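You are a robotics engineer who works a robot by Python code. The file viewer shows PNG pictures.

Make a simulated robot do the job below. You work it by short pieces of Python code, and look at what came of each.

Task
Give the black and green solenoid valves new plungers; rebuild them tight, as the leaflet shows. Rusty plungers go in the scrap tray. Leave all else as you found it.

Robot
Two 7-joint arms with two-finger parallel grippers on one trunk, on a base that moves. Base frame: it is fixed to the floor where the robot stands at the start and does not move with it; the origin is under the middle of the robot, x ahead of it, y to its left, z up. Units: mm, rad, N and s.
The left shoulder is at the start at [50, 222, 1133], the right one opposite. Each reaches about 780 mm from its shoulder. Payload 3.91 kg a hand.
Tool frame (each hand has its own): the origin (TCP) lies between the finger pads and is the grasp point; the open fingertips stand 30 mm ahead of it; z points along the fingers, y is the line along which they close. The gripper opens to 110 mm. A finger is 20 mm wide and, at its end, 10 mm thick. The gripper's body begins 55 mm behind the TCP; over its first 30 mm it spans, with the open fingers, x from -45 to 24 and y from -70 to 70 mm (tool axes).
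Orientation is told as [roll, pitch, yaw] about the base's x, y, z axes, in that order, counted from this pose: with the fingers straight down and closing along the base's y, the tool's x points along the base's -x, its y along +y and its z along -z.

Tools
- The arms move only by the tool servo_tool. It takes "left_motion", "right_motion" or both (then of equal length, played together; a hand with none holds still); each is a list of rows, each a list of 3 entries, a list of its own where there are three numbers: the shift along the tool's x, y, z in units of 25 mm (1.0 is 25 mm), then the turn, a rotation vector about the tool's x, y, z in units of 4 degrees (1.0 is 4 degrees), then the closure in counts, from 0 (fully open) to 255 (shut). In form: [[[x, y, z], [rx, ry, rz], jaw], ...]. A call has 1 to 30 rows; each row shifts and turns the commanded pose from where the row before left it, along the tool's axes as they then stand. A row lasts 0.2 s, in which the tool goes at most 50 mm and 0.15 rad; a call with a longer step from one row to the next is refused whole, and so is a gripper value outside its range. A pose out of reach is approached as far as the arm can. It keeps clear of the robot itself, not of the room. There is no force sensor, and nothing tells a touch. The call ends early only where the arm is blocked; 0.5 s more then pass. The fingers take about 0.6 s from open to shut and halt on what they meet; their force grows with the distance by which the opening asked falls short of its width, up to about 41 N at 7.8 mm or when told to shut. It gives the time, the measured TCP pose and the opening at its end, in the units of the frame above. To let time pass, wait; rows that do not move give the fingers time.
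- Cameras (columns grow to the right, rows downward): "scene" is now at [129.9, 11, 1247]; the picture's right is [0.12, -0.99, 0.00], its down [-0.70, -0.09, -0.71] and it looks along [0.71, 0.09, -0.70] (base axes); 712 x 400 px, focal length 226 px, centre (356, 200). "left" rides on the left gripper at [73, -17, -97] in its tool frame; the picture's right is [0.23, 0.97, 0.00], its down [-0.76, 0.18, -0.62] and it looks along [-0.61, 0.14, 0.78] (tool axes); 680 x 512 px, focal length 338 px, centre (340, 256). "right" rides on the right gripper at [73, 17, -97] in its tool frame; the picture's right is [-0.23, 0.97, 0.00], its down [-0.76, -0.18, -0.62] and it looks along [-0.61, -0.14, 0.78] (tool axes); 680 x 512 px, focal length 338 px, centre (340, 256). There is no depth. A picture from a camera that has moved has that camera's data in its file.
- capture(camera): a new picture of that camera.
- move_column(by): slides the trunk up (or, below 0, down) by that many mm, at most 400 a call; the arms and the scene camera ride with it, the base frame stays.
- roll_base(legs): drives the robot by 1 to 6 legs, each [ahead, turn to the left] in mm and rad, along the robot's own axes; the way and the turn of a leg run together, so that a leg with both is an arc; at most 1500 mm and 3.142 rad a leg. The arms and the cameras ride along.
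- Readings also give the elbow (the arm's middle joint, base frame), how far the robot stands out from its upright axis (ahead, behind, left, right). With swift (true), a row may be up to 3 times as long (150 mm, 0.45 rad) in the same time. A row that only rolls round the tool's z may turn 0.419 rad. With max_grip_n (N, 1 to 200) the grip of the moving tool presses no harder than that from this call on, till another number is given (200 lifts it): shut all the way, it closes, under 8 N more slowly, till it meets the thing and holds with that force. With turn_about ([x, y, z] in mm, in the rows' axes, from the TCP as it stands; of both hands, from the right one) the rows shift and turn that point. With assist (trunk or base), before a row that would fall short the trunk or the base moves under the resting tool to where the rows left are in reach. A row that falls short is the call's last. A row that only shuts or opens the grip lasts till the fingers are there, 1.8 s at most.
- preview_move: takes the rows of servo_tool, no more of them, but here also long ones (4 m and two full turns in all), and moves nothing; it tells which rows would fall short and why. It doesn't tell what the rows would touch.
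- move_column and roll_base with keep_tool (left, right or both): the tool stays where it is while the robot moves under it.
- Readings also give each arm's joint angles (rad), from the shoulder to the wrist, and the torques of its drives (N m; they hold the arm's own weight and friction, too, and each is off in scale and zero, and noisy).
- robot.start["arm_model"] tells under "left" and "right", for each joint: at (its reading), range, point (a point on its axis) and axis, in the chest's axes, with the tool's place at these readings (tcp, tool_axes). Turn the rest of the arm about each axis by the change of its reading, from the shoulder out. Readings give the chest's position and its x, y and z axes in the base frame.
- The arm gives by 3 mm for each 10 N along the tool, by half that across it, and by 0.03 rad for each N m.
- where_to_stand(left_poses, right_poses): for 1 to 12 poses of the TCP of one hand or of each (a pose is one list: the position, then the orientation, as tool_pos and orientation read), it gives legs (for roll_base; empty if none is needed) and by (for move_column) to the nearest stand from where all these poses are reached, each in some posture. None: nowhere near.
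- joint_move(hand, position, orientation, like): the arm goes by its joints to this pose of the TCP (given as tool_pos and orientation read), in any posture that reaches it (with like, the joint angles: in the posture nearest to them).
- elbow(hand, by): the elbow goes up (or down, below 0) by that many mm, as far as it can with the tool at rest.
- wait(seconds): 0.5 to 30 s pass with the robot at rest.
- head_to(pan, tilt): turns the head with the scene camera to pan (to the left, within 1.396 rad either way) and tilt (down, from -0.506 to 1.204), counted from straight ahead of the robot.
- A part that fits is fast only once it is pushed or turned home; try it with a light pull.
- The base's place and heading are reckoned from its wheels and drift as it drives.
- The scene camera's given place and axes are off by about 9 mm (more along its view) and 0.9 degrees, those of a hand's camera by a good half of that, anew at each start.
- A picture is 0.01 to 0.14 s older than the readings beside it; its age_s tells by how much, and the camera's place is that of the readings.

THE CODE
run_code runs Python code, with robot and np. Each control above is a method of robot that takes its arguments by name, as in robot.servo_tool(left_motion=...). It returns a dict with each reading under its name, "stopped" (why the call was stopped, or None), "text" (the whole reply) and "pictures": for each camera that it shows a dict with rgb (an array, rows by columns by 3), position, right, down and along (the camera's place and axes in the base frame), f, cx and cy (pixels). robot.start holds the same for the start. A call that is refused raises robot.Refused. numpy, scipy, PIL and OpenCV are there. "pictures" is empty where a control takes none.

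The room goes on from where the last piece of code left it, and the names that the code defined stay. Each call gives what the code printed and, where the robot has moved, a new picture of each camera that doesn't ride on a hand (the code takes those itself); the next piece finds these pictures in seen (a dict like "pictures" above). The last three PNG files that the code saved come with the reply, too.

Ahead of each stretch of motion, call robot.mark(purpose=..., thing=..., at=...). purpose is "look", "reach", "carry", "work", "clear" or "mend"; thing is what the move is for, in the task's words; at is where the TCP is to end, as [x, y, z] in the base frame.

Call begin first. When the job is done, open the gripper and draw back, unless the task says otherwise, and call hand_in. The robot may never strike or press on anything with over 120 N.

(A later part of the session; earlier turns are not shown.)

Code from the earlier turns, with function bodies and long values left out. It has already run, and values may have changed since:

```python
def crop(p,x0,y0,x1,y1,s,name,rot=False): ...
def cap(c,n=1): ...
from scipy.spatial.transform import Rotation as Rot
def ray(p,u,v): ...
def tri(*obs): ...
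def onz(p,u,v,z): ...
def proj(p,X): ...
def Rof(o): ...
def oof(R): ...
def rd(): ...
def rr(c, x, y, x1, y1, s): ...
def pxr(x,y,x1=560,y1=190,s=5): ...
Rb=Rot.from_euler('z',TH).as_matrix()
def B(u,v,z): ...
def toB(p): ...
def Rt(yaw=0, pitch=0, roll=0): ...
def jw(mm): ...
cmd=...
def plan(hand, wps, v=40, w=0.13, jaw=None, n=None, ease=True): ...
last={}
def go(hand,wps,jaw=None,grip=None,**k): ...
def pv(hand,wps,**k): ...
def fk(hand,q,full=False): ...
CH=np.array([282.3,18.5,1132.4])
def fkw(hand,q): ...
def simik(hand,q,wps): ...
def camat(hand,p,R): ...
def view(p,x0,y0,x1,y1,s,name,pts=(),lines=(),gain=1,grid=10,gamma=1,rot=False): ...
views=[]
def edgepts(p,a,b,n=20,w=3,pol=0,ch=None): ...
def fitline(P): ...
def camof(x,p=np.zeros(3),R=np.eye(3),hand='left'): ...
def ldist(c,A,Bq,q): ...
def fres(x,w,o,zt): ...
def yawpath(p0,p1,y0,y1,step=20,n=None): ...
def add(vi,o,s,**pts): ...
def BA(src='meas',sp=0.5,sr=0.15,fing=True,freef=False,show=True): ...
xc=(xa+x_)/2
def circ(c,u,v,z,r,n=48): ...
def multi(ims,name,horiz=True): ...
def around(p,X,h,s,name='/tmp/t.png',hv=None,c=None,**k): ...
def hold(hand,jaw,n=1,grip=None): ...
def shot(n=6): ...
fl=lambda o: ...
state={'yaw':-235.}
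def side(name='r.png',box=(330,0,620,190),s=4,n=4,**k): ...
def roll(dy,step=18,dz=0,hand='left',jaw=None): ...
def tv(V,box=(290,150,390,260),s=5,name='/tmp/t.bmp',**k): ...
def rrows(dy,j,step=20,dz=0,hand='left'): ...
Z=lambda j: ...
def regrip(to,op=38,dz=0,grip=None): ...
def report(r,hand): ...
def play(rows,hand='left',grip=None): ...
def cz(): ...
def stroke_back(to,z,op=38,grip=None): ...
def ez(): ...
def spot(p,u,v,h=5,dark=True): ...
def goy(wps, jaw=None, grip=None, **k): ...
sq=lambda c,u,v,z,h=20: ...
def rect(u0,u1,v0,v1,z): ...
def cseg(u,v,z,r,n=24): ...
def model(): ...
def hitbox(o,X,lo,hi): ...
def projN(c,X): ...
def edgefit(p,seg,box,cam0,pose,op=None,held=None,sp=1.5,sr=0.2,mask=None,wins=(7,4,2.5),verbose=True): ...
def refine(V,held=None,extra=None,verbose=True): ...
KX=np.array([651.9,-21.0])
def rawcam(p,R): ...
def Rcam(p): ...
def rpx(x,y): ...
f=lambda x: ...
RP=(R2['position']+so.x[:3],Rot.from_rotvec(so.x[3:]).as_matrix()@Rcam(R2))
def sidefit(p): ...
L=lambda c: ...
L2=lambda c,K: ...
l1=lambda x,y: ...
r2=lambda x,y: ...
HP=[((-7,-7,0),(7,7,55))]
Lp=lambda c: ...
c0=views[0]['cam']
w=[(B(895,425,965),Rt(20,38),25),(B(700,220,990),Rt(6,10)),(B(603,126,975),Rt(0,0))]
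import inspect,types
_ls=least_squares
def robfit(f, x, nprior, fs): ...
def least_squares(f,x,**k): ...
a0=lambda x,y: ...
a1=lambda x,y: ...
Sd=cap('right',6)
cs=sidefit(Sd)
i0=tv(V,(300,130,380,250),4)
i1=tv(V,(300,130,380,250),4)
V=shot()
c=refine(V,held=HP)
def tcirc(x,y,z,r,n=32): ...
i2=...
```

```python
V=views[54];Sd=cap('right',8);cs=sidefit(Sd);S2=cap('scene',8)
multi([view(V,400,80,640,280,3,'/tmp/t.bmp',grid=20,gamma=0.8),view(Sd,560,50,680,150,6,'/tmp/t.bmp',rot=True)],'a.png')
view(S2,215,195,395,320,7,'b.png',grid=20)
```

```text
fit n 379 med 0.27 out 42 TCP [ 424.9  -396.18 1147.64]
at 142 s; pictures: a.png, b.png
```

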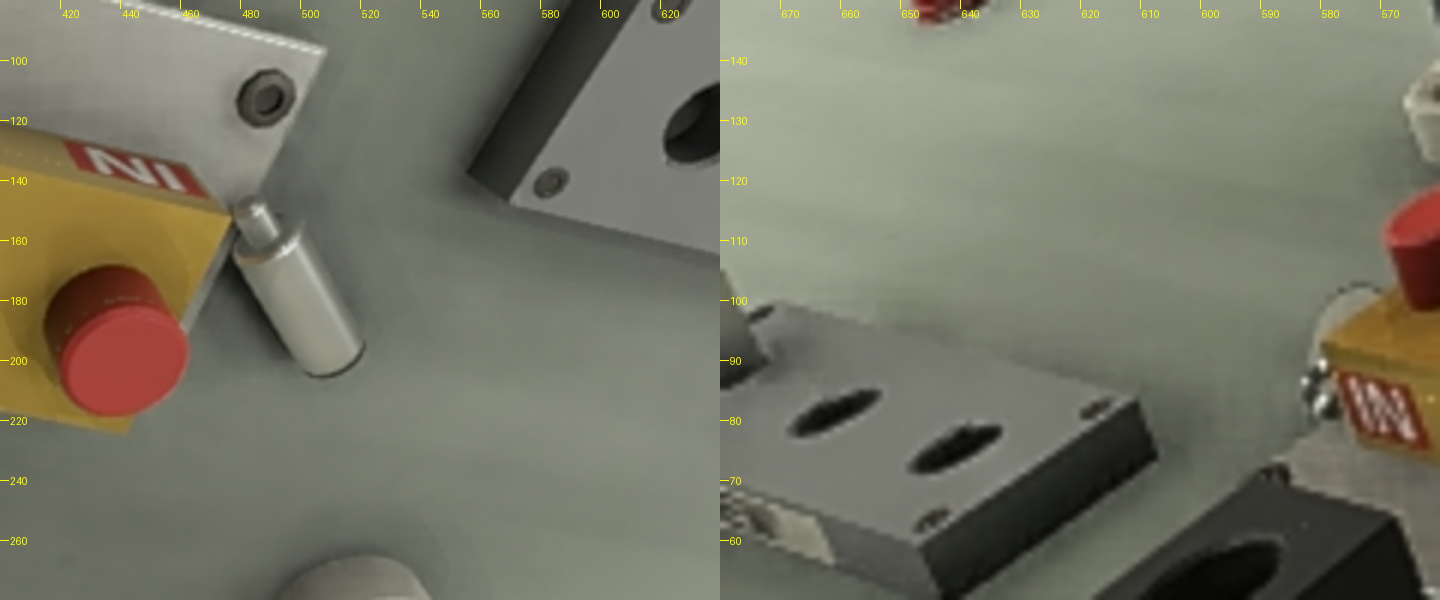

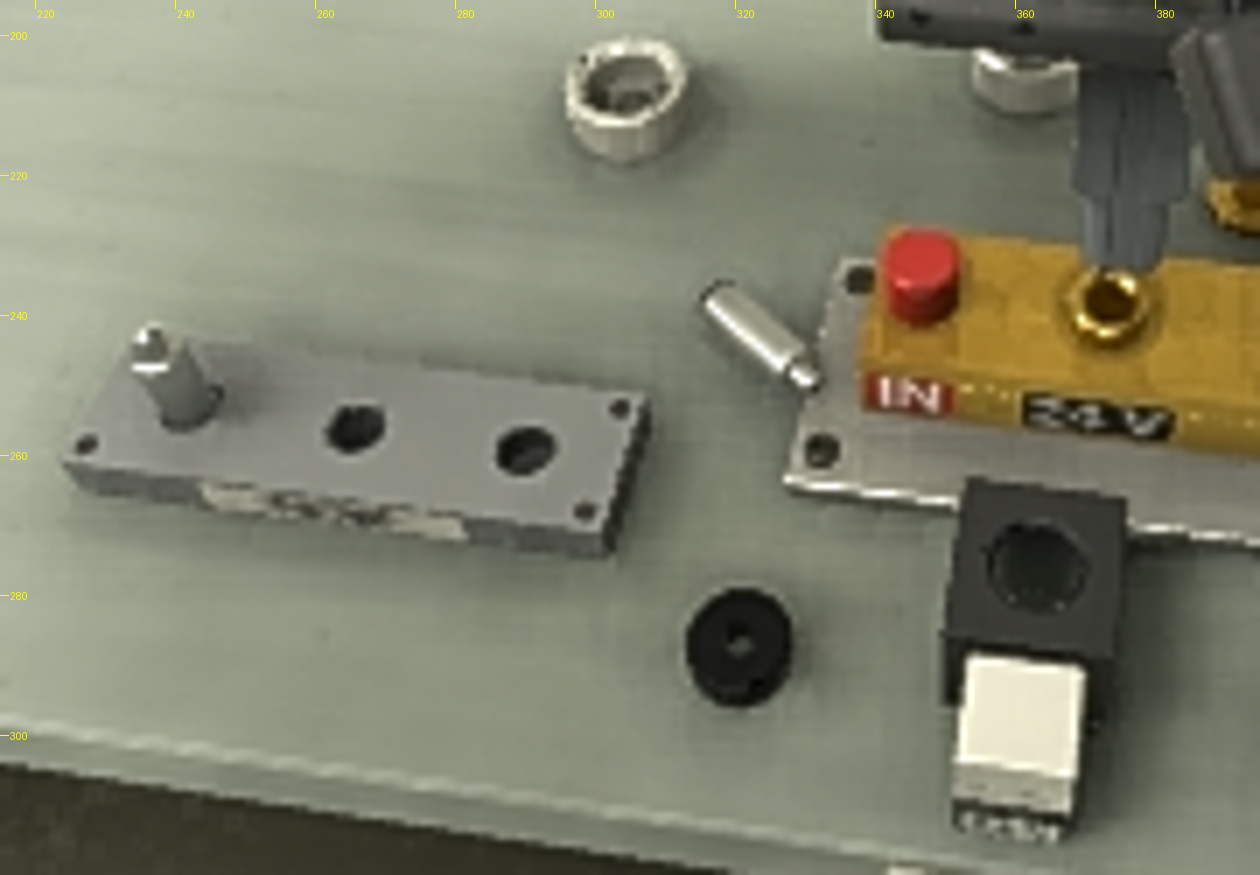

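```python
c=V['cam']
def cyl(c,A,Bp,r,ends=(0,1)):
    A=np.array(A,float);Bp=np.array(Bp,float);a=(Bp-A)/np.linalg.norm(Bp-A);e1=np.cross(a,[0,0,1.]) if abs(a[2])<0.9 else np.cross(a,[1.,0,0]);e1/=np.linalg.norm(e1);e2=np.cross(a,e1);out=[]
    for s in ends:
        P_=A+s*(Bp-A);out.append([proj(c,B(*(P_+r*(np.cos(t)*e1+np.sin(t)*e2)))) for t in np.linspace(0,2*np.pi,25)])
    n=np.cross(a,toB(c['position'])-A);n/=np.linalg.norm(n)
    for s in (1,-1): out.append([proj(c,B(*(A+s*r*n))),proj(c,B(*(Bp+s*r*n)))])
    return out
for z in (865.5,867): print(z,[toB(onz(c,*q,z)) for q in [(511.5,198.5),(489.5,162),(483.5,150)]])
A=toB(onz(c,511,198,865.5));S_=toB(onz(c,489.5,162,866.5));print(np.linalg.norm(A-S_));d=(S_-A)/np.linalg.norm(S_-A)
multi([view(V,460,130,540,220,8,'/tmp/t.bmp',lines=cyl(c,A,S_,6)+cyl(c,S_,S_+8*d,2.7)),view(Sd,560,65,610,115,12,'/tmp/t.bmp',rot=True,lines=cyl(cs,A,S_,6)+cyl(cs,S_,S_+8*d,2.7))],'a.png')
multi([tv(views[i],(305,160,375,245),7,gamma=0.8) for i in (47,52,53)],'b.png')
```

```text
865.5 [array([660.42,  90.87, 865.5 ]), array([641.28,  65.51, 865.5 ]), array([635.41,  58.62, 865.5 ])]
867 [array([659.8 ,  89.85, 867.  ]), array([640.81,  64.68, 867.  ]), array([634.99,  57.86, 867.  ])]
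31.870316578164005
at 142 s; pictures: a.png, b.png
```

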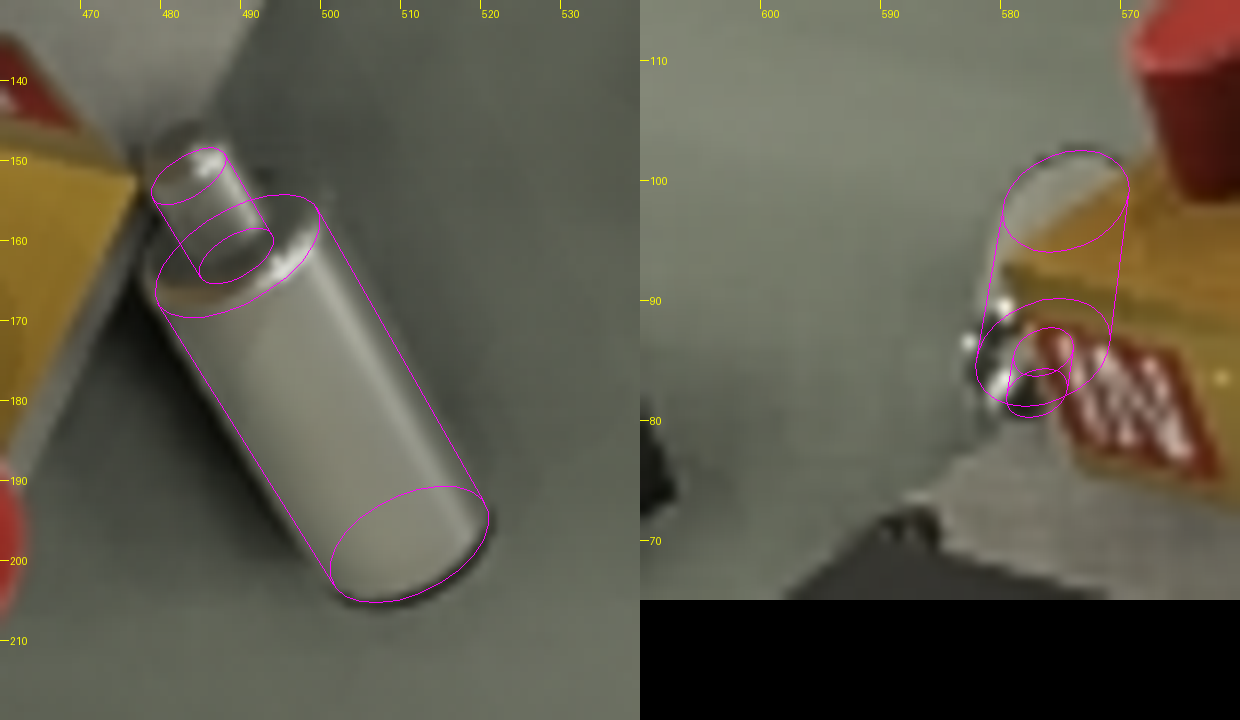

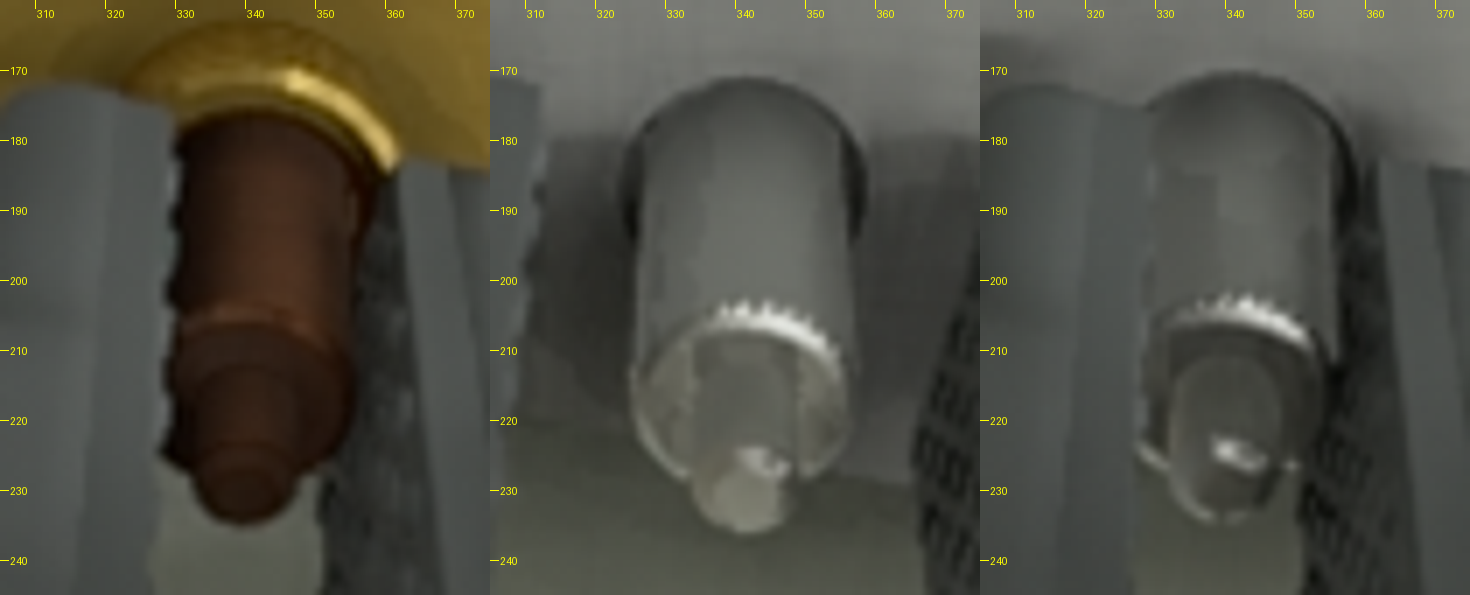

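```python
PG=np.array([654.0,82.4])
robot.mark(purpose="mend",thing="dropped new plunger",at=B(*PG,891.5).tolist())
goy([(653.4,-15,972,0,15),(PG[0]+1,PG[1]+0.5,965,45,35),(PG[0]+1,PG[1]+0.5,915,53,25)],jaw=jw(23),grip=200)
V=shot();c=refine(V)
A=np.array([660.5,91,865.5]);S_=np.array([640,63.8,866.5])
ft=lambda c,p,R,o,z:[[proj(c,B(*(np.r_[p[:2],z]+Rb.T@R@np.array([x,s*y,0])))) for x,y in [(10,o/2),(10,o/2+10),(-10,o/2+10),(-10,o/2),(10,o/2)]] for s in (1,-1)]
tv(V,(240,60,440,250),4,'a.png',lines=cyl(c,A,S_,6)+ft(c,toB(V['pose'][0]),V['pose'][1],23,861),gamma=0.8)
```

```text
t 144.3 B [653.09  81.1  916.2 ] err [-1.91 -1.8   1.2 ] rot [ 0.    0.   -0.12] open 22.9 stop None q2,7 0.609 2.325 tau [11.72, 1.42, 6.64, -1.1, -0.01, 0.08, 0.05]
view 55
  fit n 88 med 0.3 out 14 TCP [653.39  80.69 914.66] true-cmd [-1.61 -2.21 -0.34] true-meas [ 0.29 -0.4  -1.54] rot [-0.02 -0.03 -0.19]
at 144 s; pictures: scene, a.png
```

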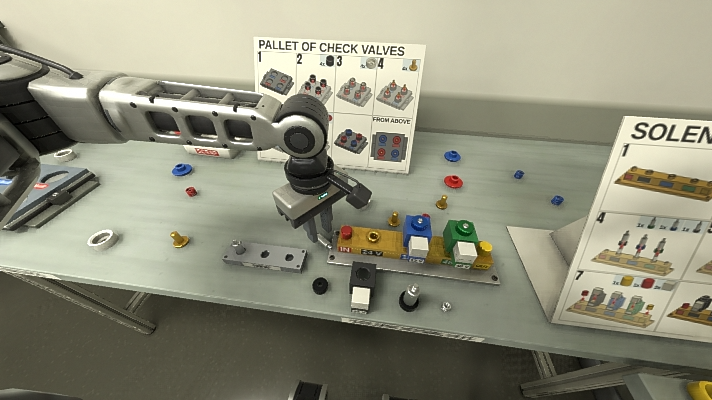

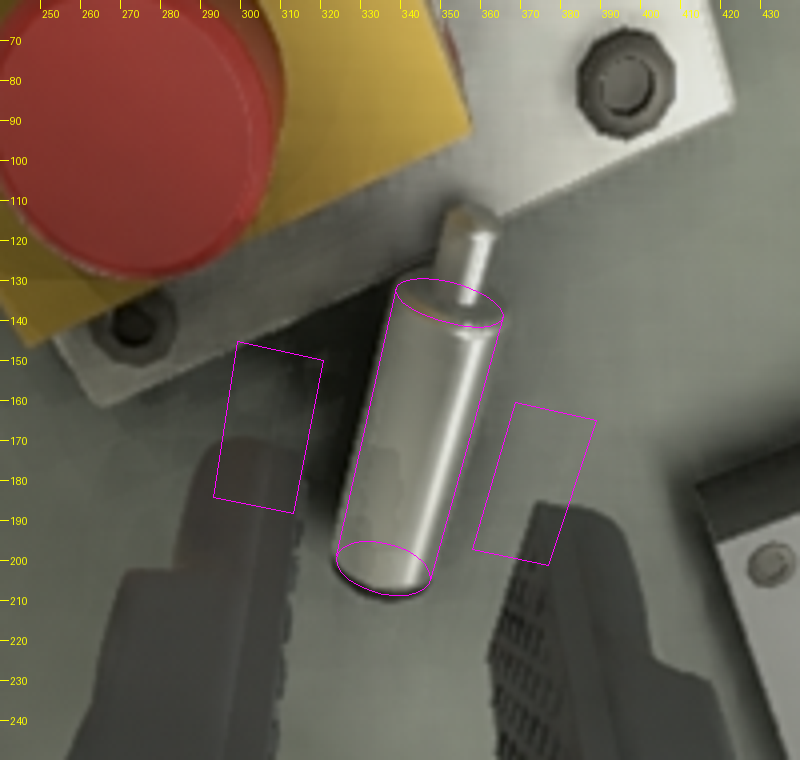

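```python
goy([(656.9,86.0,900,53,8),(656.9,86.0,891.6,53,4)])
V=shot();c=refine(V);i1=tv(V,(260,110,420,260),3,gamma=0.8)
hold('left',255,grip=30);V=shot();i2=tv(V,(260,110,420,260),3,gamma=0.8)
goy([(658,88,903,53,5)]);V=shot();i3=tv(V,(260,110,420,260),3,gamma=0.8)
multi([i1,i2,i3],'a.png')
```

```text
t 145.7 B [655.94  85.97 891.1 ] err [-0.96 -0.03 -0.5 ] rot [-0.01  0.08 -0.23] open 22.9 stop None q2,7 0.618 2.313 tau [11.91, 1.15, 6.46, -0.87, -0.14, 0.07, -0.03]
view 56
  fit n 83 med 0.74 out 28 TCP [654.96  84.62 891.32] true-cmd [-1.94 -1.38 -0.28] true-meas [-0.98 -1.36  0.22] rot [-0.02  0.02 -0.24]
t 146.9 B [656.07  86.16 890.9 ] err [-0.83  0.16 -0.7 ] rot [ 0.08  0.01 -0.23] open 12.0 stop None q2,7 0.618 2.313 tau [12.15, 1.13, 6.29, -0.93, -0.06, 0.01, -0.01]
view 57
t 148.1 B [657.78  87.75 903.7 ] err [-0.22 -0.25  0.7 ] rot [ 0.08  0.01 -0.23] open 12.0 stop None q2,7 0.625 2.306 tau [12.59, 1.11, 6.57, -1.19, -0.01, -0.05, -0.05]
view 58
at 148 s; pictures: scene, a.png
```

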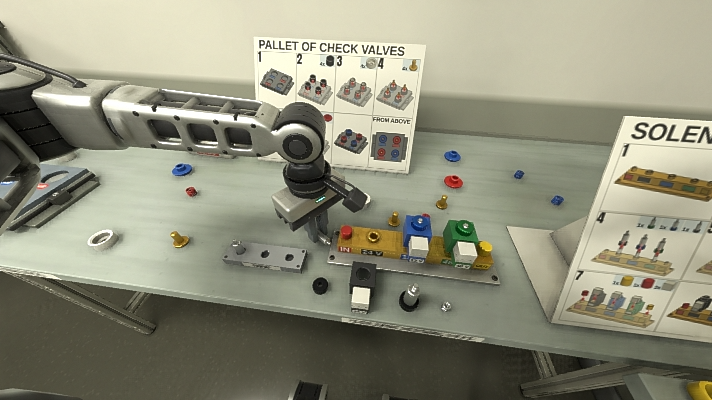

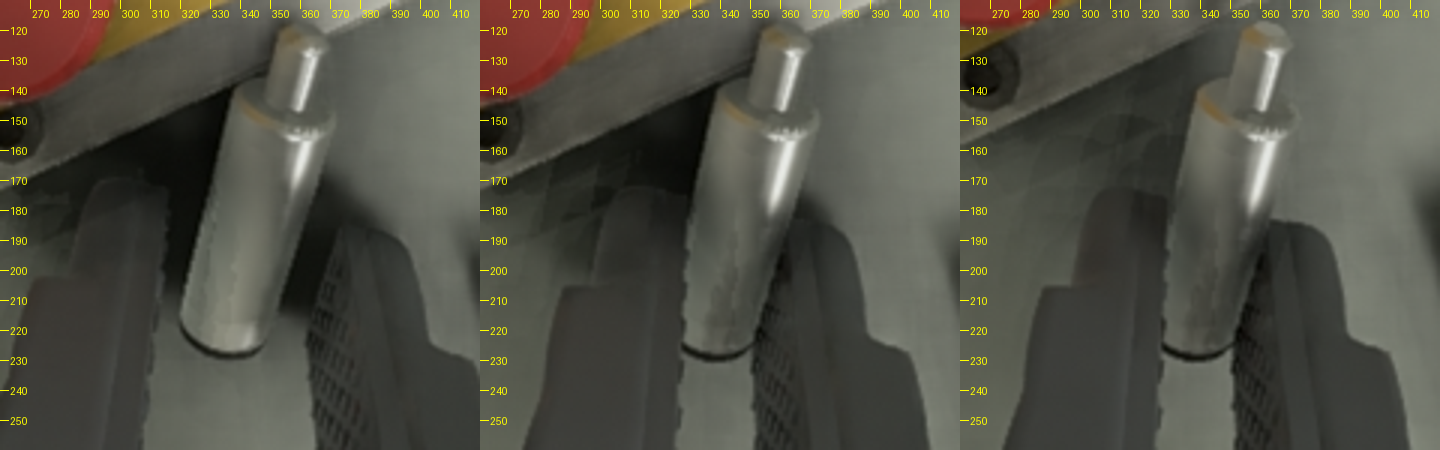

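```python
robot.mark(purpose="mend",thing="dropped new plunger",at=B(670,130,891).tolist())
goy([(670,130,903,0,15),(670,130,891.0,0,4)])
V=shot();i1=tv(V,(260,110,420,260),3,gamma=0.8)
hold('left',jw(26));V=shot();c=V['cam']
for z in (865.5,): print([toB(onz(c,*q,z)) for q in [(337,221),(354,146)]])
i2=tv(V,(260,110,420,260),5,gamma=0.8)
multi([i1,i2],'a.png')
```

```text
t 150.6 B [668.   127.98 891.4 ] err [-2.   -2.02  0.4 ] rot [-0.17  0.06  0.  ] open 12.0 stop None q2,7 0.749 1.26 tau [11.8, 0.26, 6.53, -1.06, -0.15, 0.05, 0.04]
view 59
t 151.2 B [668.01 128.08 891.3 ] err [-1.99 -1.92  0.3 ] rot [ 0.    0.06 -0.46] open 25.9 stop None q2,7 0.749 1.251 tau [11.79, 0.41, 6.26, -1.01, -0.05, -0.03, 0.0]
view 60
[array([677.41, 129.37, 865.5 ]), array([643.63, 128.55, 865.5 ])]
at 151 s; pictures: scene, a.png
```

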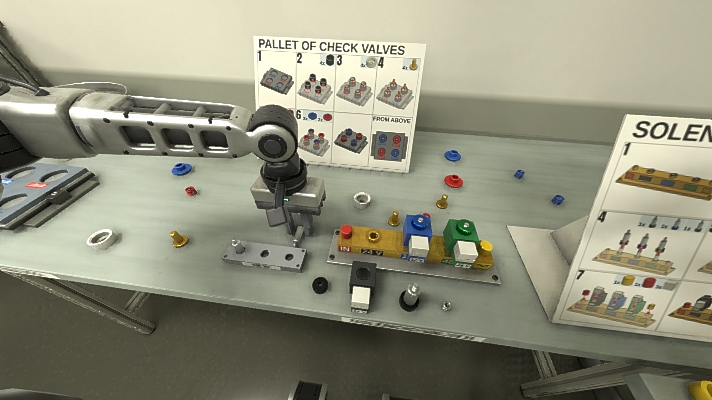

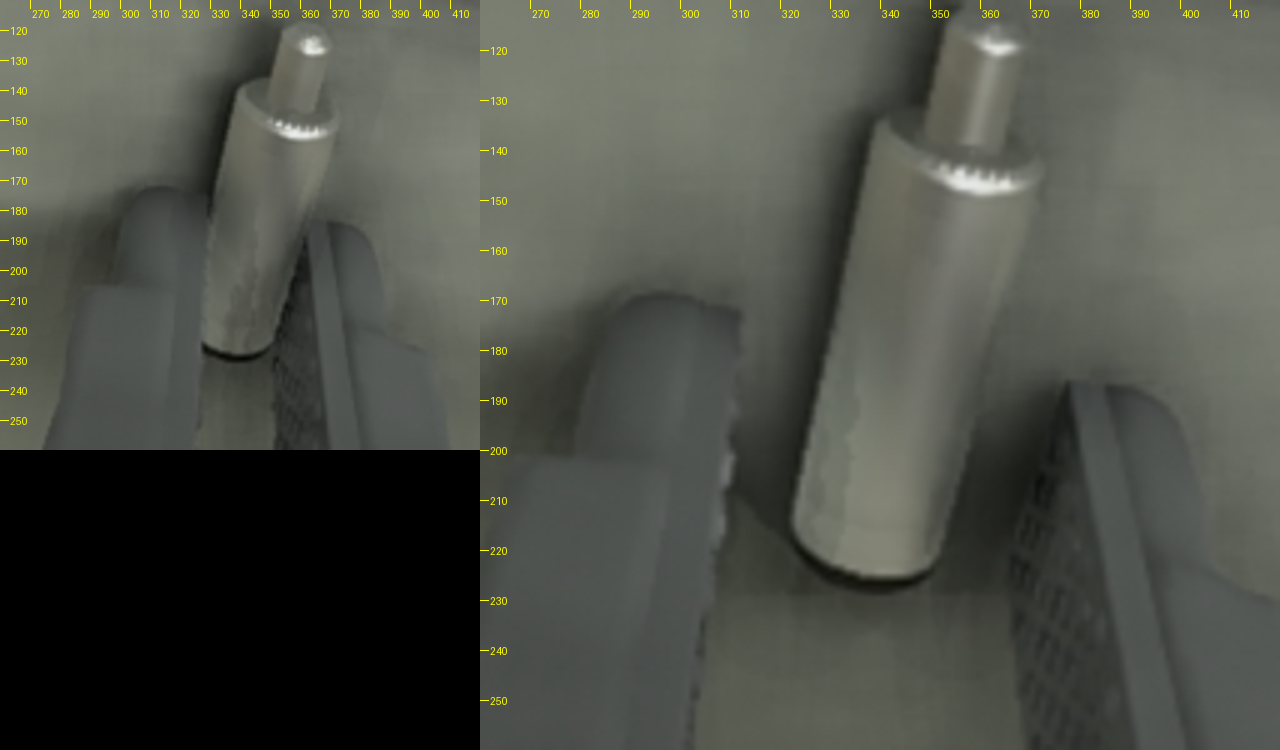

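```python
def tiltpose(u,v,z,pitch,yaw=0):
    R=Rt(yaw,pitch);return (B(u,v,z)-R@np.array([10,0,30.]),R)
wt=[tiltpose(658,130,865,12),tiltpose(655,130,866,28),tiltpose(652.2,130,864,45)]
pv('left',wt)
def chest():
    global CH;CH=np.array(last['r']['chest position'])
chest();q=last['r']['left_joint angles'];print(q,toB(last['r']['left_elbow']),CH)
q1=simik('left',q,wt)
# upright plunger: hand slanted 45 deg, camera on top; az = azimuth to which the fingers point
def Rup(az): return Rt(az-180,-45)
cen=np.array([10-4.7*0.707,0,30-4.7*0.707])
def uppose(u,v,z,az): R=Rup(az);return (B(u,v,z)-R@cen,R)
p1=B(652,130,940)-Rt(0,45)@cen
for az in (-30,-60,0):
    R1=Rt(0,45);Rm=Rt((az-180)/2,0)
    w2=[(p1,R1),(B(652,90,965)-Rt(-50,22)@cen,Rt(-50,22)),(B(652,50,975)-Rt(-105,0)@cen,Rt(-105,0)),(B(652,10,965)-Rt(-160,-22)@cen,Rt(-160,-22)),uppose(652,-21,950,az),uppose(652,-21,913,az)]
    print(az);pv('left',wt+w2,w=0.3,v=100,ease=False);simik('left',q1,w2)
```

```text
8 every row is in reach
[1.599, 0.749, -1.751, 2.011, 1.524, -1.415, 1.251] [ 564.06  394.42 1123.5 ] [ 283.3   18.7 1123.5]
q [ 1.62  0.8  -1.78  2.2   1.28 -1.38  1.43] err 0.0 elbow [ 552.45  406.07 1129.69] wrist [ 622.03  129.92 1082.27]
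q [ 1.59  0.83 -1.85  2.41  0.88 -1.42  1.67] err 0.0 elbow [ 546.27  412.7  1121.34] wrist [ 560.53  129.92 1064.94]
q [ 1.48  0.8  -1.99  2.51  0.37 -1.58  1.88] err 11.2 elbow [ 550.08  406.71 1094.96] wrist [ 512.15  129.72 1022.96]
-30
17 left hand would fall short: row 3, 4, 5 (row 3: joint 4 at its end (1 is at the shoulder); short by 24.0 mm and 0.122 rad; another posture of the arm reaches the last pose; with assist the robot looks for a place from which the rows are in reach)
q [ 1.67  0.84 -1.81  2.51  0.7  -1.62  1.82] err 38.0 elbow [ 543.78  414.57 1140.37] wrist [ 536.32  129.51 1095.26]
q [ 1.84  0.9  -1.69  2.28  1.57 -1.2   0.53] err 0.0 elbow [ 526.32  425.44 1175.28] wrist [ 603.73  147.4  1168.39]
q [ 1.87  0.48 -1.66  1.95  1.83 -1.52 -0.39] err 0.0 elbow [ 593.37  326.48 1201.31] wrist [ 650.19   43.59 1191.68]
q [ 1.93  0.25 -1.73  2.09  1.52 -1.56 -0.98] err 0.0 elbow [ 608.23  260.17 1222.59] wrist [ 569.89  -19.79 1163.41]
q [ 1.9   0.43 -1.96  2.45  0.73 -1.21 -1.38] err 0.0 elbow [ 597.63  312.43 1207.36] wrist [ 515.28   58.04 1098.5 ]
q [ 1.8   0.4  -2.04  2.43  0.57 -1.22 -1.33] err 0.0 elbow [ 607.82  305.1  1178.76] wrist [ 515.28   58.04 1061.5 ]
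-60
19 left hand would fall short: row 3, 4, 5 (row 3: joint 4 at its end (1 is at the shoulder); short by 19.0 mm and 0.14 rad; another posture of the arm reaches the last pose; with assist the robot looks for a place from which the rows are in reach)
q [ 1.67  0.84 -1.81  2.51  0.7  -1.62  1.82] err 38.0 elbow [ 543.78  414.57 1140.37] wrist [ 536.32  129.51 1095.26]
q [ 1.84  0.9  -1.69  2.28  1.57 -1.2   0.53] err 0.0 elbow [ 526.32  425.44 1175.28] wrist [ 603.73  147.4  1168.39]
q [ 1.87  0.48 -1.66  1.95  1.83 -1.52 -0.39] err 0.0 elbow [ 593.37  326.48 1201.31] wrist [ 650.19   43.59 1191.68]
q [ 1.93  0.25 -1.73  2.09  1.52 -1.56 -0.98] err 0.0 elbow [ 608.23  260.17 1222.59] wrist [ 569.89  -19.79 1163.41]
q [ 1.87  0.73 -1.98  2.37  0.95 -0.66 -2.22] err 0.0 elbow [ 557.34  391.21 1183.68] wrist [ 573.12  115.82 1098.5 ]
q [ 1.73  0.72 -2.    2.35  0.77 -0.67 -2.17] err 0.0 elbow [ 564.8   389.37 1153.4 ] wrist [ 573.12  115.82 1061.5 ]
0
16 left hand would fall short: row 3, 4, 5 (row 3: joint 4 at its end (1 is at the shoulder); short by 17.0 mm and 0.14 rad; another posture of the arm reaches the last pose; with assist the robot looks for a place from which the rows are in reach)
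q [ 1.67  0.84 -1.81  2.51  0.7  -1.62  1.82] err 38.0 elbow [ 543.78  414.57 1140.37] wrist [ 536.32  129.51 1095.26]
q [ 1.84  0.9  -1.69  2.28  1.57 -1.2   0.53] err 0.0 elbow [ 526.32  425.44 1175.28] wrist [ 603.73  147.4  1168.39]
q [ 1.87  0.48 -1.66  1.95  1.83 -1.52 -0.39] err 0.0 elbow [ 593.37  326.48 1201.31] wrist [ 650.19   43.59 1191.68]
q [ 1.93  0.25 -1.73  2.09  1.52 -1.56 -0.98] err 0.0 elbow [ 608.23  260.17 1222.59] wrist [ 569.89  -19.79 1163.41]
q [ 1.96  0.07 -1.91  2.29  1.03 -1.57 -0.85] err 0.0 elbow [ 610.58  207.56 1231.08] wrist [ 494.08  -20.91 1098.51]
q [ 1.89  0.02 -2.01  2.27  0.93 -1.56 -0.79] err 0.0 elbow [ 618.29  194.67 1207.95] wrist [ 494.08  -20.91 1061.51]
at 151 s; pictures: scene
```

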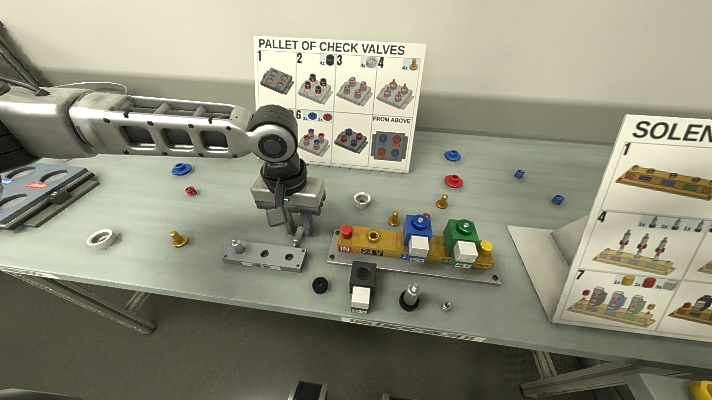

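```python
robot.mark(purpose="mend",thing="dropped new plunger",at=tiltpose(652.2,130,861,45)[0].tolist())
z0=last['r']['chest position'][2]
r=robot.move_column(by=45);dzc=r['chest position'][2]-z0;print(dzc)
cmd['left']['p']=cmd['left']['p']+[0,0,dzc];cmd['right']['p']=cmd['right']['p']+[0,0,dzc];RP=(RP[0]+[0,0,dzc],RP[1])
report(r,'left')
wt=[tiltpose(655,130,895,25),tiltpose(652.2,130,876,45),tiltpose(652.2,130,866,45)+(5,)]
p=pv('left',wt)
if 'every row' in p['text']:
    go('left',wt);V=shot();c=V['cam']
    A=np.array([677.3,129.3,865.5]);S_=np.array([641.7,128.7,865.5])
    Sd=cap('right',6);cs=sidefit(Sd)
    multi([tv(V,(270,90,410,240),5,gamma=0.8,lines=cyl(c,A,S_,6)),view(Sd,560,50,680,170,5,'/tmp/t.bmp',rot=True,lines=cyl(cs,A,S_,6))],'a.png')
```

```text
45.0
t 152.4 B [668.6  129.51 935.8 ] err [-1.4  -0.49 -0.2 ] rot [ 0.    0.06 -0.46] open 25.9 stop None q2,7 0.749 1.25 tau [12.55, 1.15, 6.73, -0.83, 0.0, -0.07, -0.02]
10 every row is in reach
t 154.6 B [635.94 129.58 894.9 ] err [-2.11 -0.42  0.62] rot [-0.04 -0.09 -0.21] open 25.9 stop None q2,7 0.778 1.913 tau [9.15, 1.99, 4.74, 1.32, -0.82, -0.15, 0.0]
view 61
  fit n 307 med 0.3 out 34 TCP [ 424.97 -396.09 1191.45]
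at 155 s; pictures: scene, a.png
```

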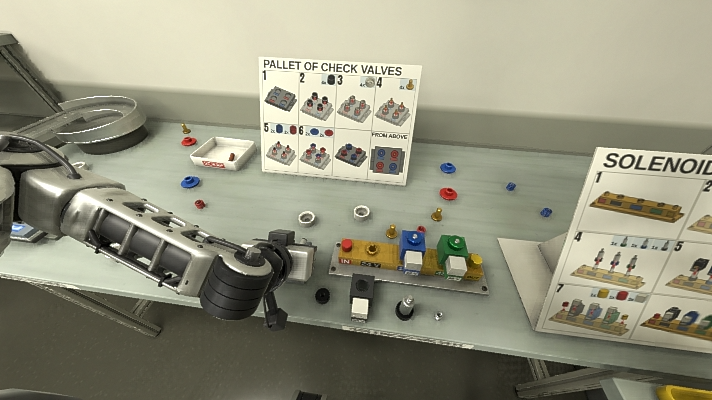

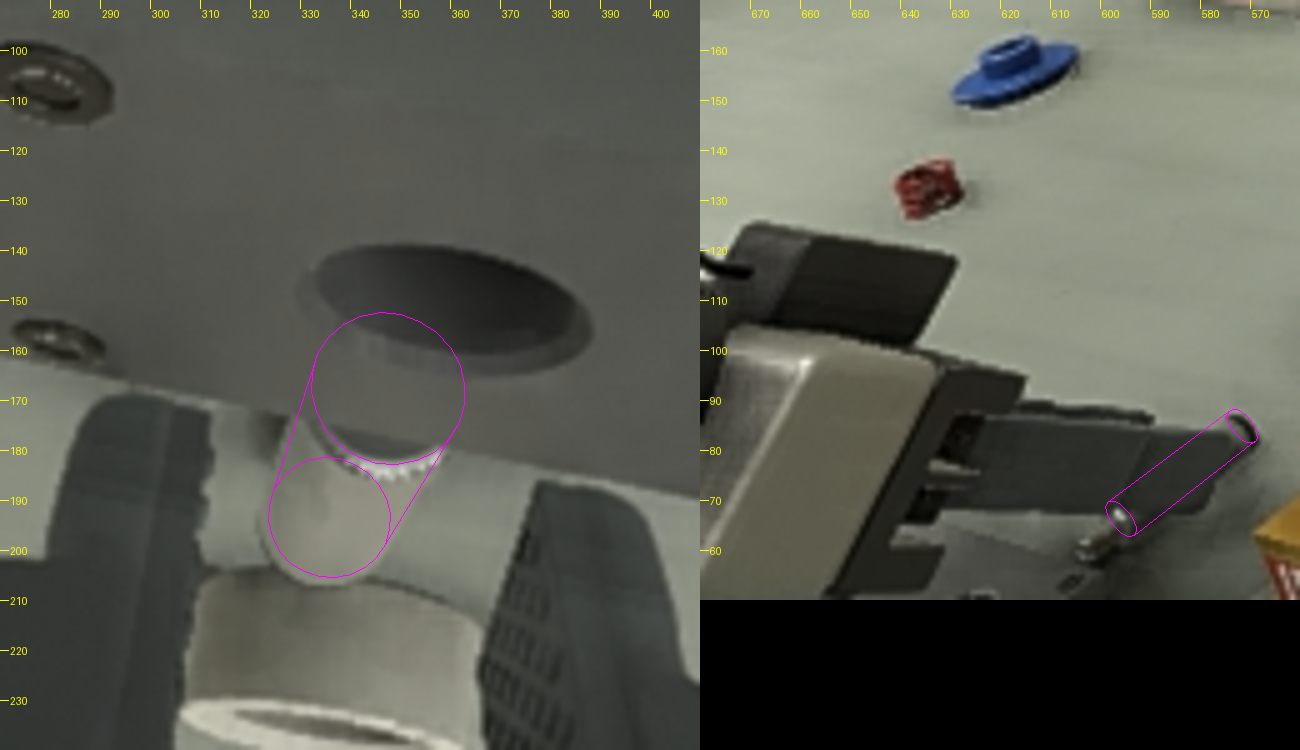

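```python
go('left',[tiltpose(652.2,129.7,861.3,45)],n=2)
V=shot();i1=tv(V,(280,130,400,230),4,gamma=0.8)
hold('left',255,grip=200);V=shot();i2=tv(V,(280,130,400,230),4,gamma=0.8)
go('left',[tiltpose(662,128,885,45)],v=10);V=shot();Vh=V
ct=camof(xc);at=np.array([-0.7071,0,0.7071])
def tcyl(A,Bp,r):
    a=(Bp-A)/np.linalg.norm(Bp-A);e1=np.cross(a,[0,1.,0]);e1/=np.linalg.norm(e1);e2=np.cross(a,e1)
    return [[proj(ct,P_+r*(np.cos(t)*e1+np.sin(t)*e2)) for t in np.linspace(0,2*np.pi,33)] for P_ in (A,Bp)]
i3=tv(V,(300,135,385,225),7,gamma=0.8,lines=tcyl(cen-8.5*at,cen+27*at,6)+tcyl(cen-16.5*at,cen-8.5*at,2.8))
multi([i1,i2,i3],'a.png')
```

```text
t 155.3 B [637.11 129.23 889.3 ] err [-0.95 -0.47 -0.28] rot [-0.04 -0.09 -0.21] open 25.9 stop None q2,7 0.773 1.916 tau [8.68, 0.93, 4.87, 1.19, -0.78, -0.22, 0.03]
view 62
t 155.9 B [637.1  129.13 889.2 ] err [-0.96 -0.57 -0.38] rot [-0.04 -0.09 -0.16] open 11.5 stop None q2,7 0.771 1.918 tau [9.09, 1.01, 4.76, 1.45, -0.77, -0.21, 0.01]
view 63
t 157.0 B [646.12 127.16 913.7 ] err [-1.74 -0.84  0.42] rot [-0.04 -0.09 -0.16] open 11.5 stop None q2,7 0.78 1.887 tau [9.79, 1.15, 5.02, 1.17, -0.82, -0.31, -0.02]
view 64
at 157 s; pictures: scene, a.png
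```

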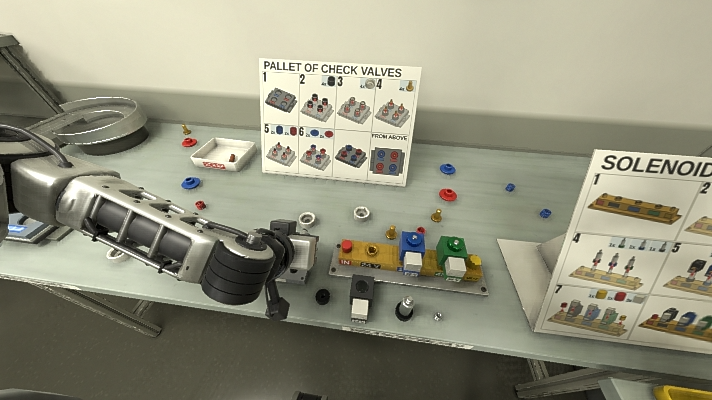

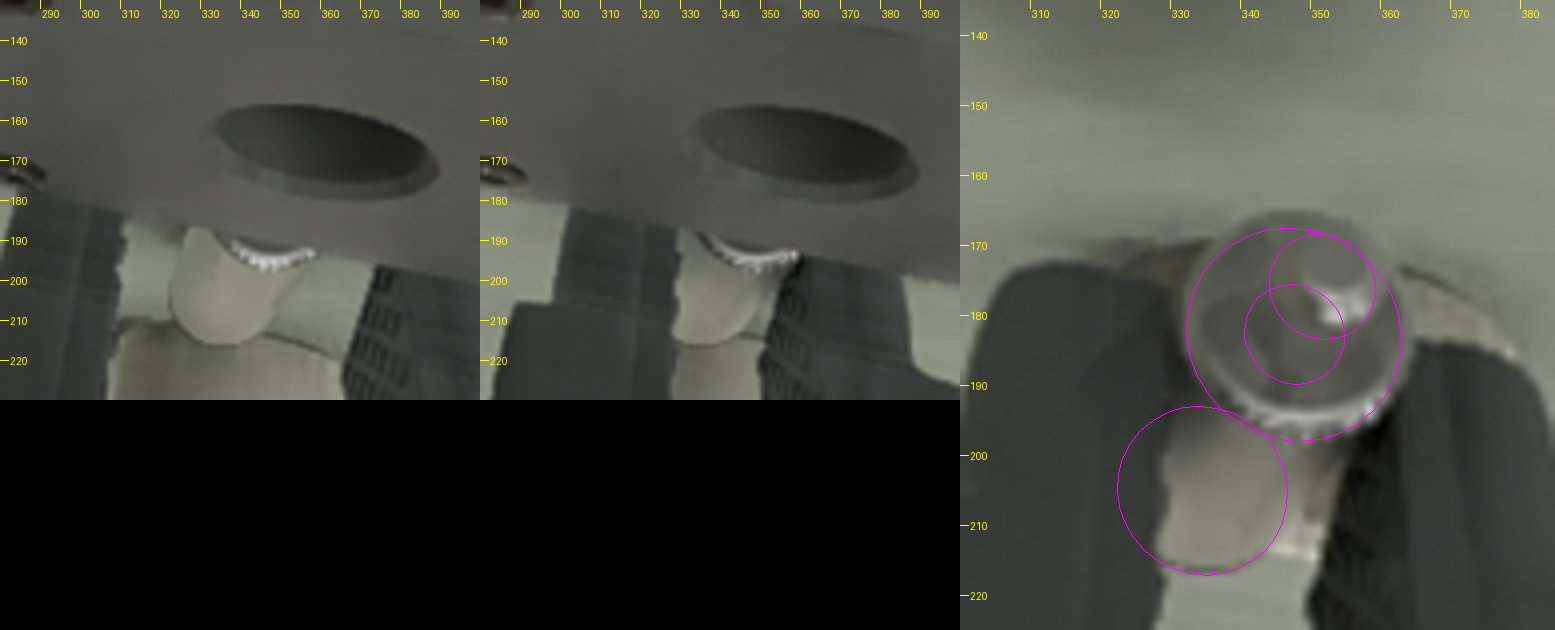

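```python
cen=cen+0.4*np.array([0.707,0,0.707]);AZ=-25
def rollz(R,a): return R@Rot.from_euler('z',np.radians(a)).as_matrix()
pe,Re=uppose(KX[0]+1.5,KX[1]+1.2,935,AZ)
p0=cmd['left']['p']
w=[(B(650,110,955),rollz(Rt(-5,45),35)),(B(645,60,975),rollz(Rt(-13,45),95)),(B(635,5,975),rollz(Rt(-21,45),155)),(pe+[0,0,15],Re),(pe,Re,8)]
print(np.abs(rollz(Rt(AZ,45),180)-Re).max())
p=pv('left',w,w=0.145)
if 'every row' in p['text']:
    robot.mark(purpose="carry",thing="new plunger",at=uppose(*KX,913,AZ)[0].tolist())
    go('left',w,w=0.145);V=shot();HT=[((-25,-8,10),(25,8,55))];c=refine(V,held=HT)
    def plpos(V):
        p_,R_=V['pose'];return toB(p_+R_@(cen+27*at)),toB(p_+R_@(cen-8.5*at))
    print(plpos(V));Sd=cap('right',6);cs=sidefit(Sd);a,b=plpos(V)
    multi([tv(V,(295,150,385,250),7,gamma=0.8,lines=tcyl(cen-8.5*at,cen+27*at,6)+[circ(c,*KX,897,10),circ(c,*KX,897,7)]),view(Sd,470,40,560,140,7,'/tmp/t.bmp',rot=True,lines=cyl(cs,a,b,6)+[circ(cs,*KX,897,10)])],'a.png')
```

```text
2.220446049250313e-16
27 left hand would fall short: row 5 (row 5: joint 4 at its end (1 is at the shoulder); short by 4.0 mm and 0.052 rad; another posture of the arm reaches the last pose; with assist the robot looks for a place from which the rows are in reach)
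at 157 s; pictures: scene
```

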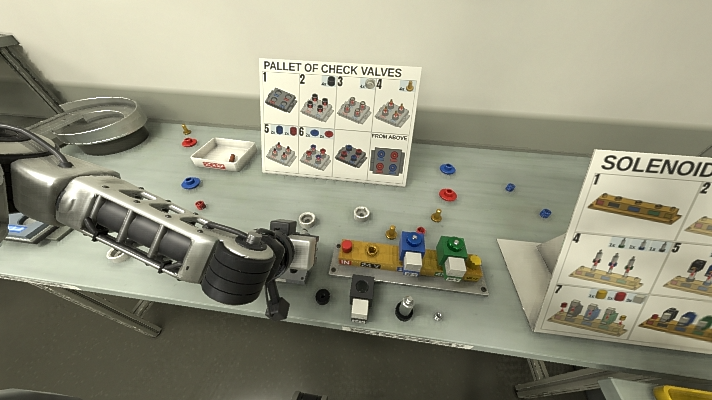

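```python
def plpos(V):
    p_,R_=V['pose'];return toB(p_+R_@(cen+27*at)),toB(p_+R_@(cen-8.5*at))
HT=[((-25,-8,10),(25,8,55))]
w=[(B(675,105,958),rollz(Rt(-3,45),35)),(B(665,50,980),rollz(Rt(-11,45),95)),(B(645,0,978),rollz(Rt(-20,45),155)),(pe+[0,0,15],Re),(pe,Re,8)]
p=pv('left',w,w=0.145)
if 'every row' in p['text']:
    robot.mark(purpose="carry",thing="new plunger",at=uppose(*KX,913,AZ)[0].tolist())
    go('left',w,w=0.145);V=shot();c=refine(V,held=HT)
    print(plpos(V));Sd=cap('right',6);cs=sidefit(Sd);a,b=plpos(V)
    multi([tv(V,(295,150,385,250),7,gamma=0.8,lines=tcyl(cen-8.5*at,cen+27*at,6)+[circ(c,*KX,897,10),circ(c,*KX,897,7)]),view(Sd,470,40,560,140,7,'/tmp/t.bmp',rot=True,lines=cyl(cs,a,b,6)+[circ(cs,*KX,897,10)])],'a.png')
```

```text
27 every row is in reach
t 162.7 B [630.11 -10.52 949.6 ] err [-1.55 -0.86  0.46] rot [ 0.01  0.02 -0.24] open 11.5 stop None q2,7 -0.103 -0.572 tau [9.73, 2.99, 3.23, -1.94, -0.46, -0.71, 0.06]
view 65
  fit n 221 med 0.32 out 34 TCP [629.31 -10.68 948.77] true-cmd [-2.35 -1.02 -0.37] true-meas [-0.8  -0.16 -0.83] rot [ 0.01  0.08 -0.17]
(array([650.97, -20.87, 907.6 ]), array([651.01, -20.88, 943.1 ]))
  fit n 297 med 0.3 out 37 TCP [ 424.98 -396.81 1191.42]
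at 163 s; pictures: scene, a.png
```

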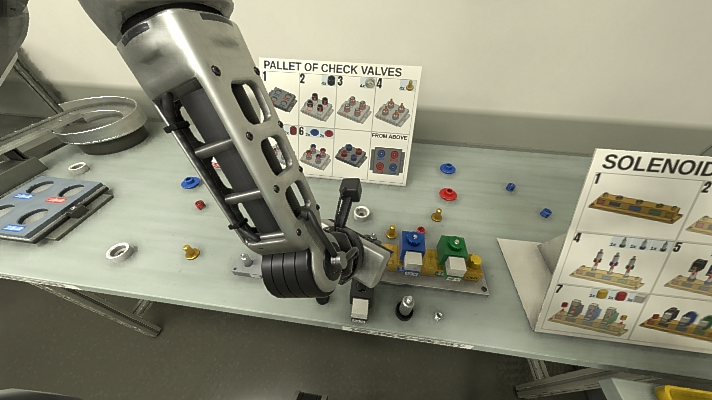

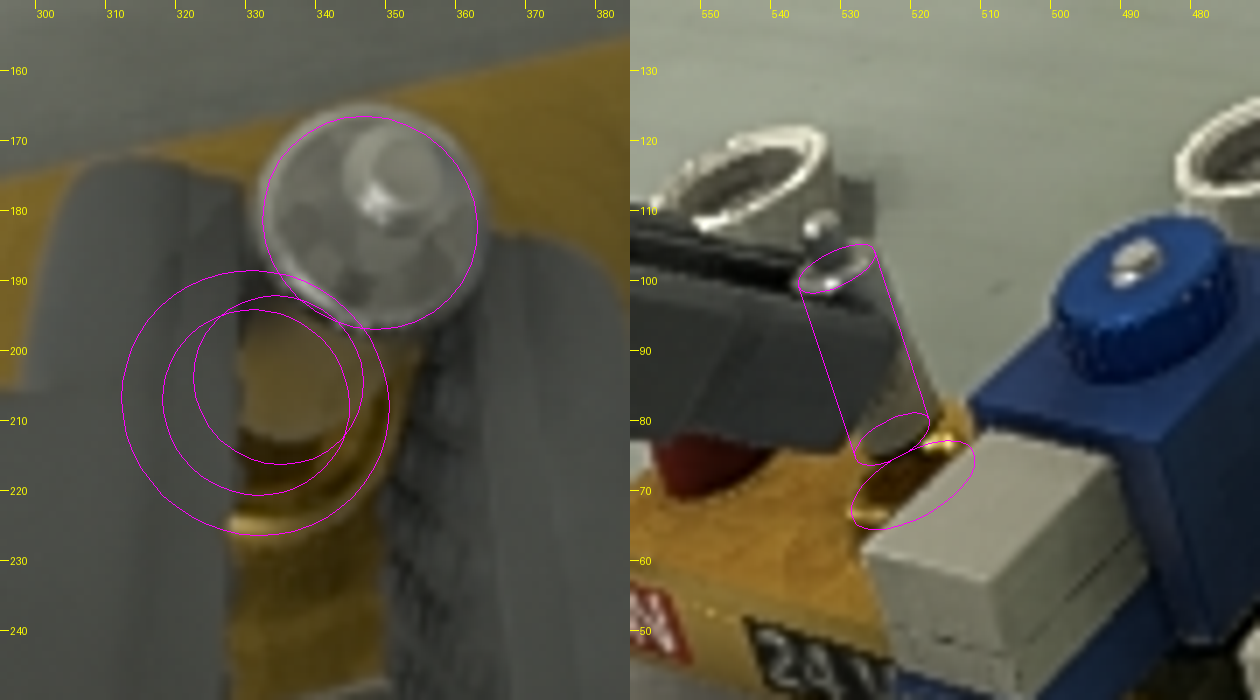

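```python
V=views[65]
def pl_model(dx,tilt,s0=-8.5):
    xt=np.array([0.7071,0,0.7071]);a=at*np.cos(np.radians(tilt))+xt*np.sin(np.radians(tilt));c0_=cen+dx*xt
    return c0_+s0*a,c0_+(s0+34)*a,c0_+(s0+35.5)*a,c0_+(s0-8)*a
def draw_pl(m): return tcyl(m[0],m[1],6.3)+tcyl(m[3],m[0],2.9)[:1]
m=pl_model(0.55,2.0)
w_=lambda X:toB(V['pose'][0]+V['pose'][1]@X)
print(w_(m[0]),w_(m[2]))
multi([tv(Vh,(320,158,372,228),9,gamma=0.8,lines=draw_pl(pl_model(0.3,-1))),tv(V,(320,158,372,228),9,gamma=0.8,lines=draw_pl(m)),view(Sd,505,60,545,115,12,'/tmp/t.bmp',rot=True,lines=cyl(cs,w_(m[0]),w_(m[1]),6.3))],'a.png')
```

```text
[651.24 -20.99 943.09] [652.32 -21.51 907.61]
at 163 s; pictures: a.png
```

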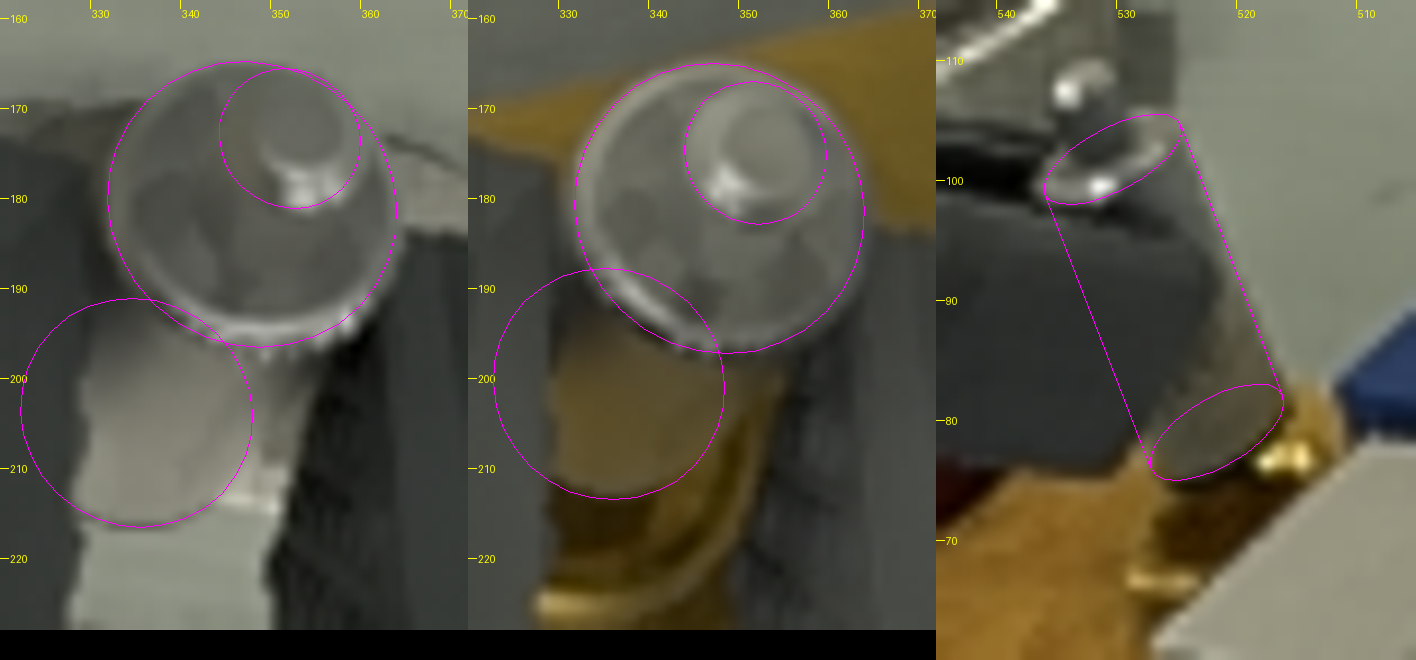

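```python
dW=V['pose'][0]-V['cmd'][0]
Rn=Rt(AZ-180,-43)
print(toB(Rn@(m[2]-m[0])))
def foot(u,v,z): return (B(u,v,z)-Rn@m[2]-dW,Rn)
go('left',[foot(*KX,899.5)],n=3)
V=shot();c=refine(V,held=HT);print(w_(m[0]),w_(m[2]))
Sd=cap('right',6);cs=sidefit(Sd)
multi([tv(V,(310,158,372,235),8,gamma=0.8,lines=draw_pl(m)+[circ(c,*KX,897,10),circ(c,*KX,897,7)]),view(Sd,505,55,545,110,11,'/tmp/t.bmp',rot=True,lines=cyl(cs,w_(m[0]),w_(m[1]),6.3))],'a.png')
```

```text
[ -0.    0.  -35.5]
t 163.6 B [631.07 -10.95 940.9 ] err [-1.41 -1.12 -0.96] rot [-0.06  0.06 -0.21] open 11.5 stop None q2,7 -0.108 -0.586 tau [9.55, 3.1, 2.93, -2.02, -0.43, -0.62, -0.04]
view 66
  fit n 200 med 0.3 out 27 TCP [629.95 -10.93 941.46] true-cmd [-2.53 -1.1  -0.4 ] true-meas [-1.12  0.02  0.56] rot [-0.08 -0.02 -0.16]
[651.7  -21.15 934.99] [651.71 -21.2  899.49]
  fit n 293 med 0.29 out 34 TCP [ 425.   -397.09 1191.26]
at 164 s; pictures: scene, a.png
```

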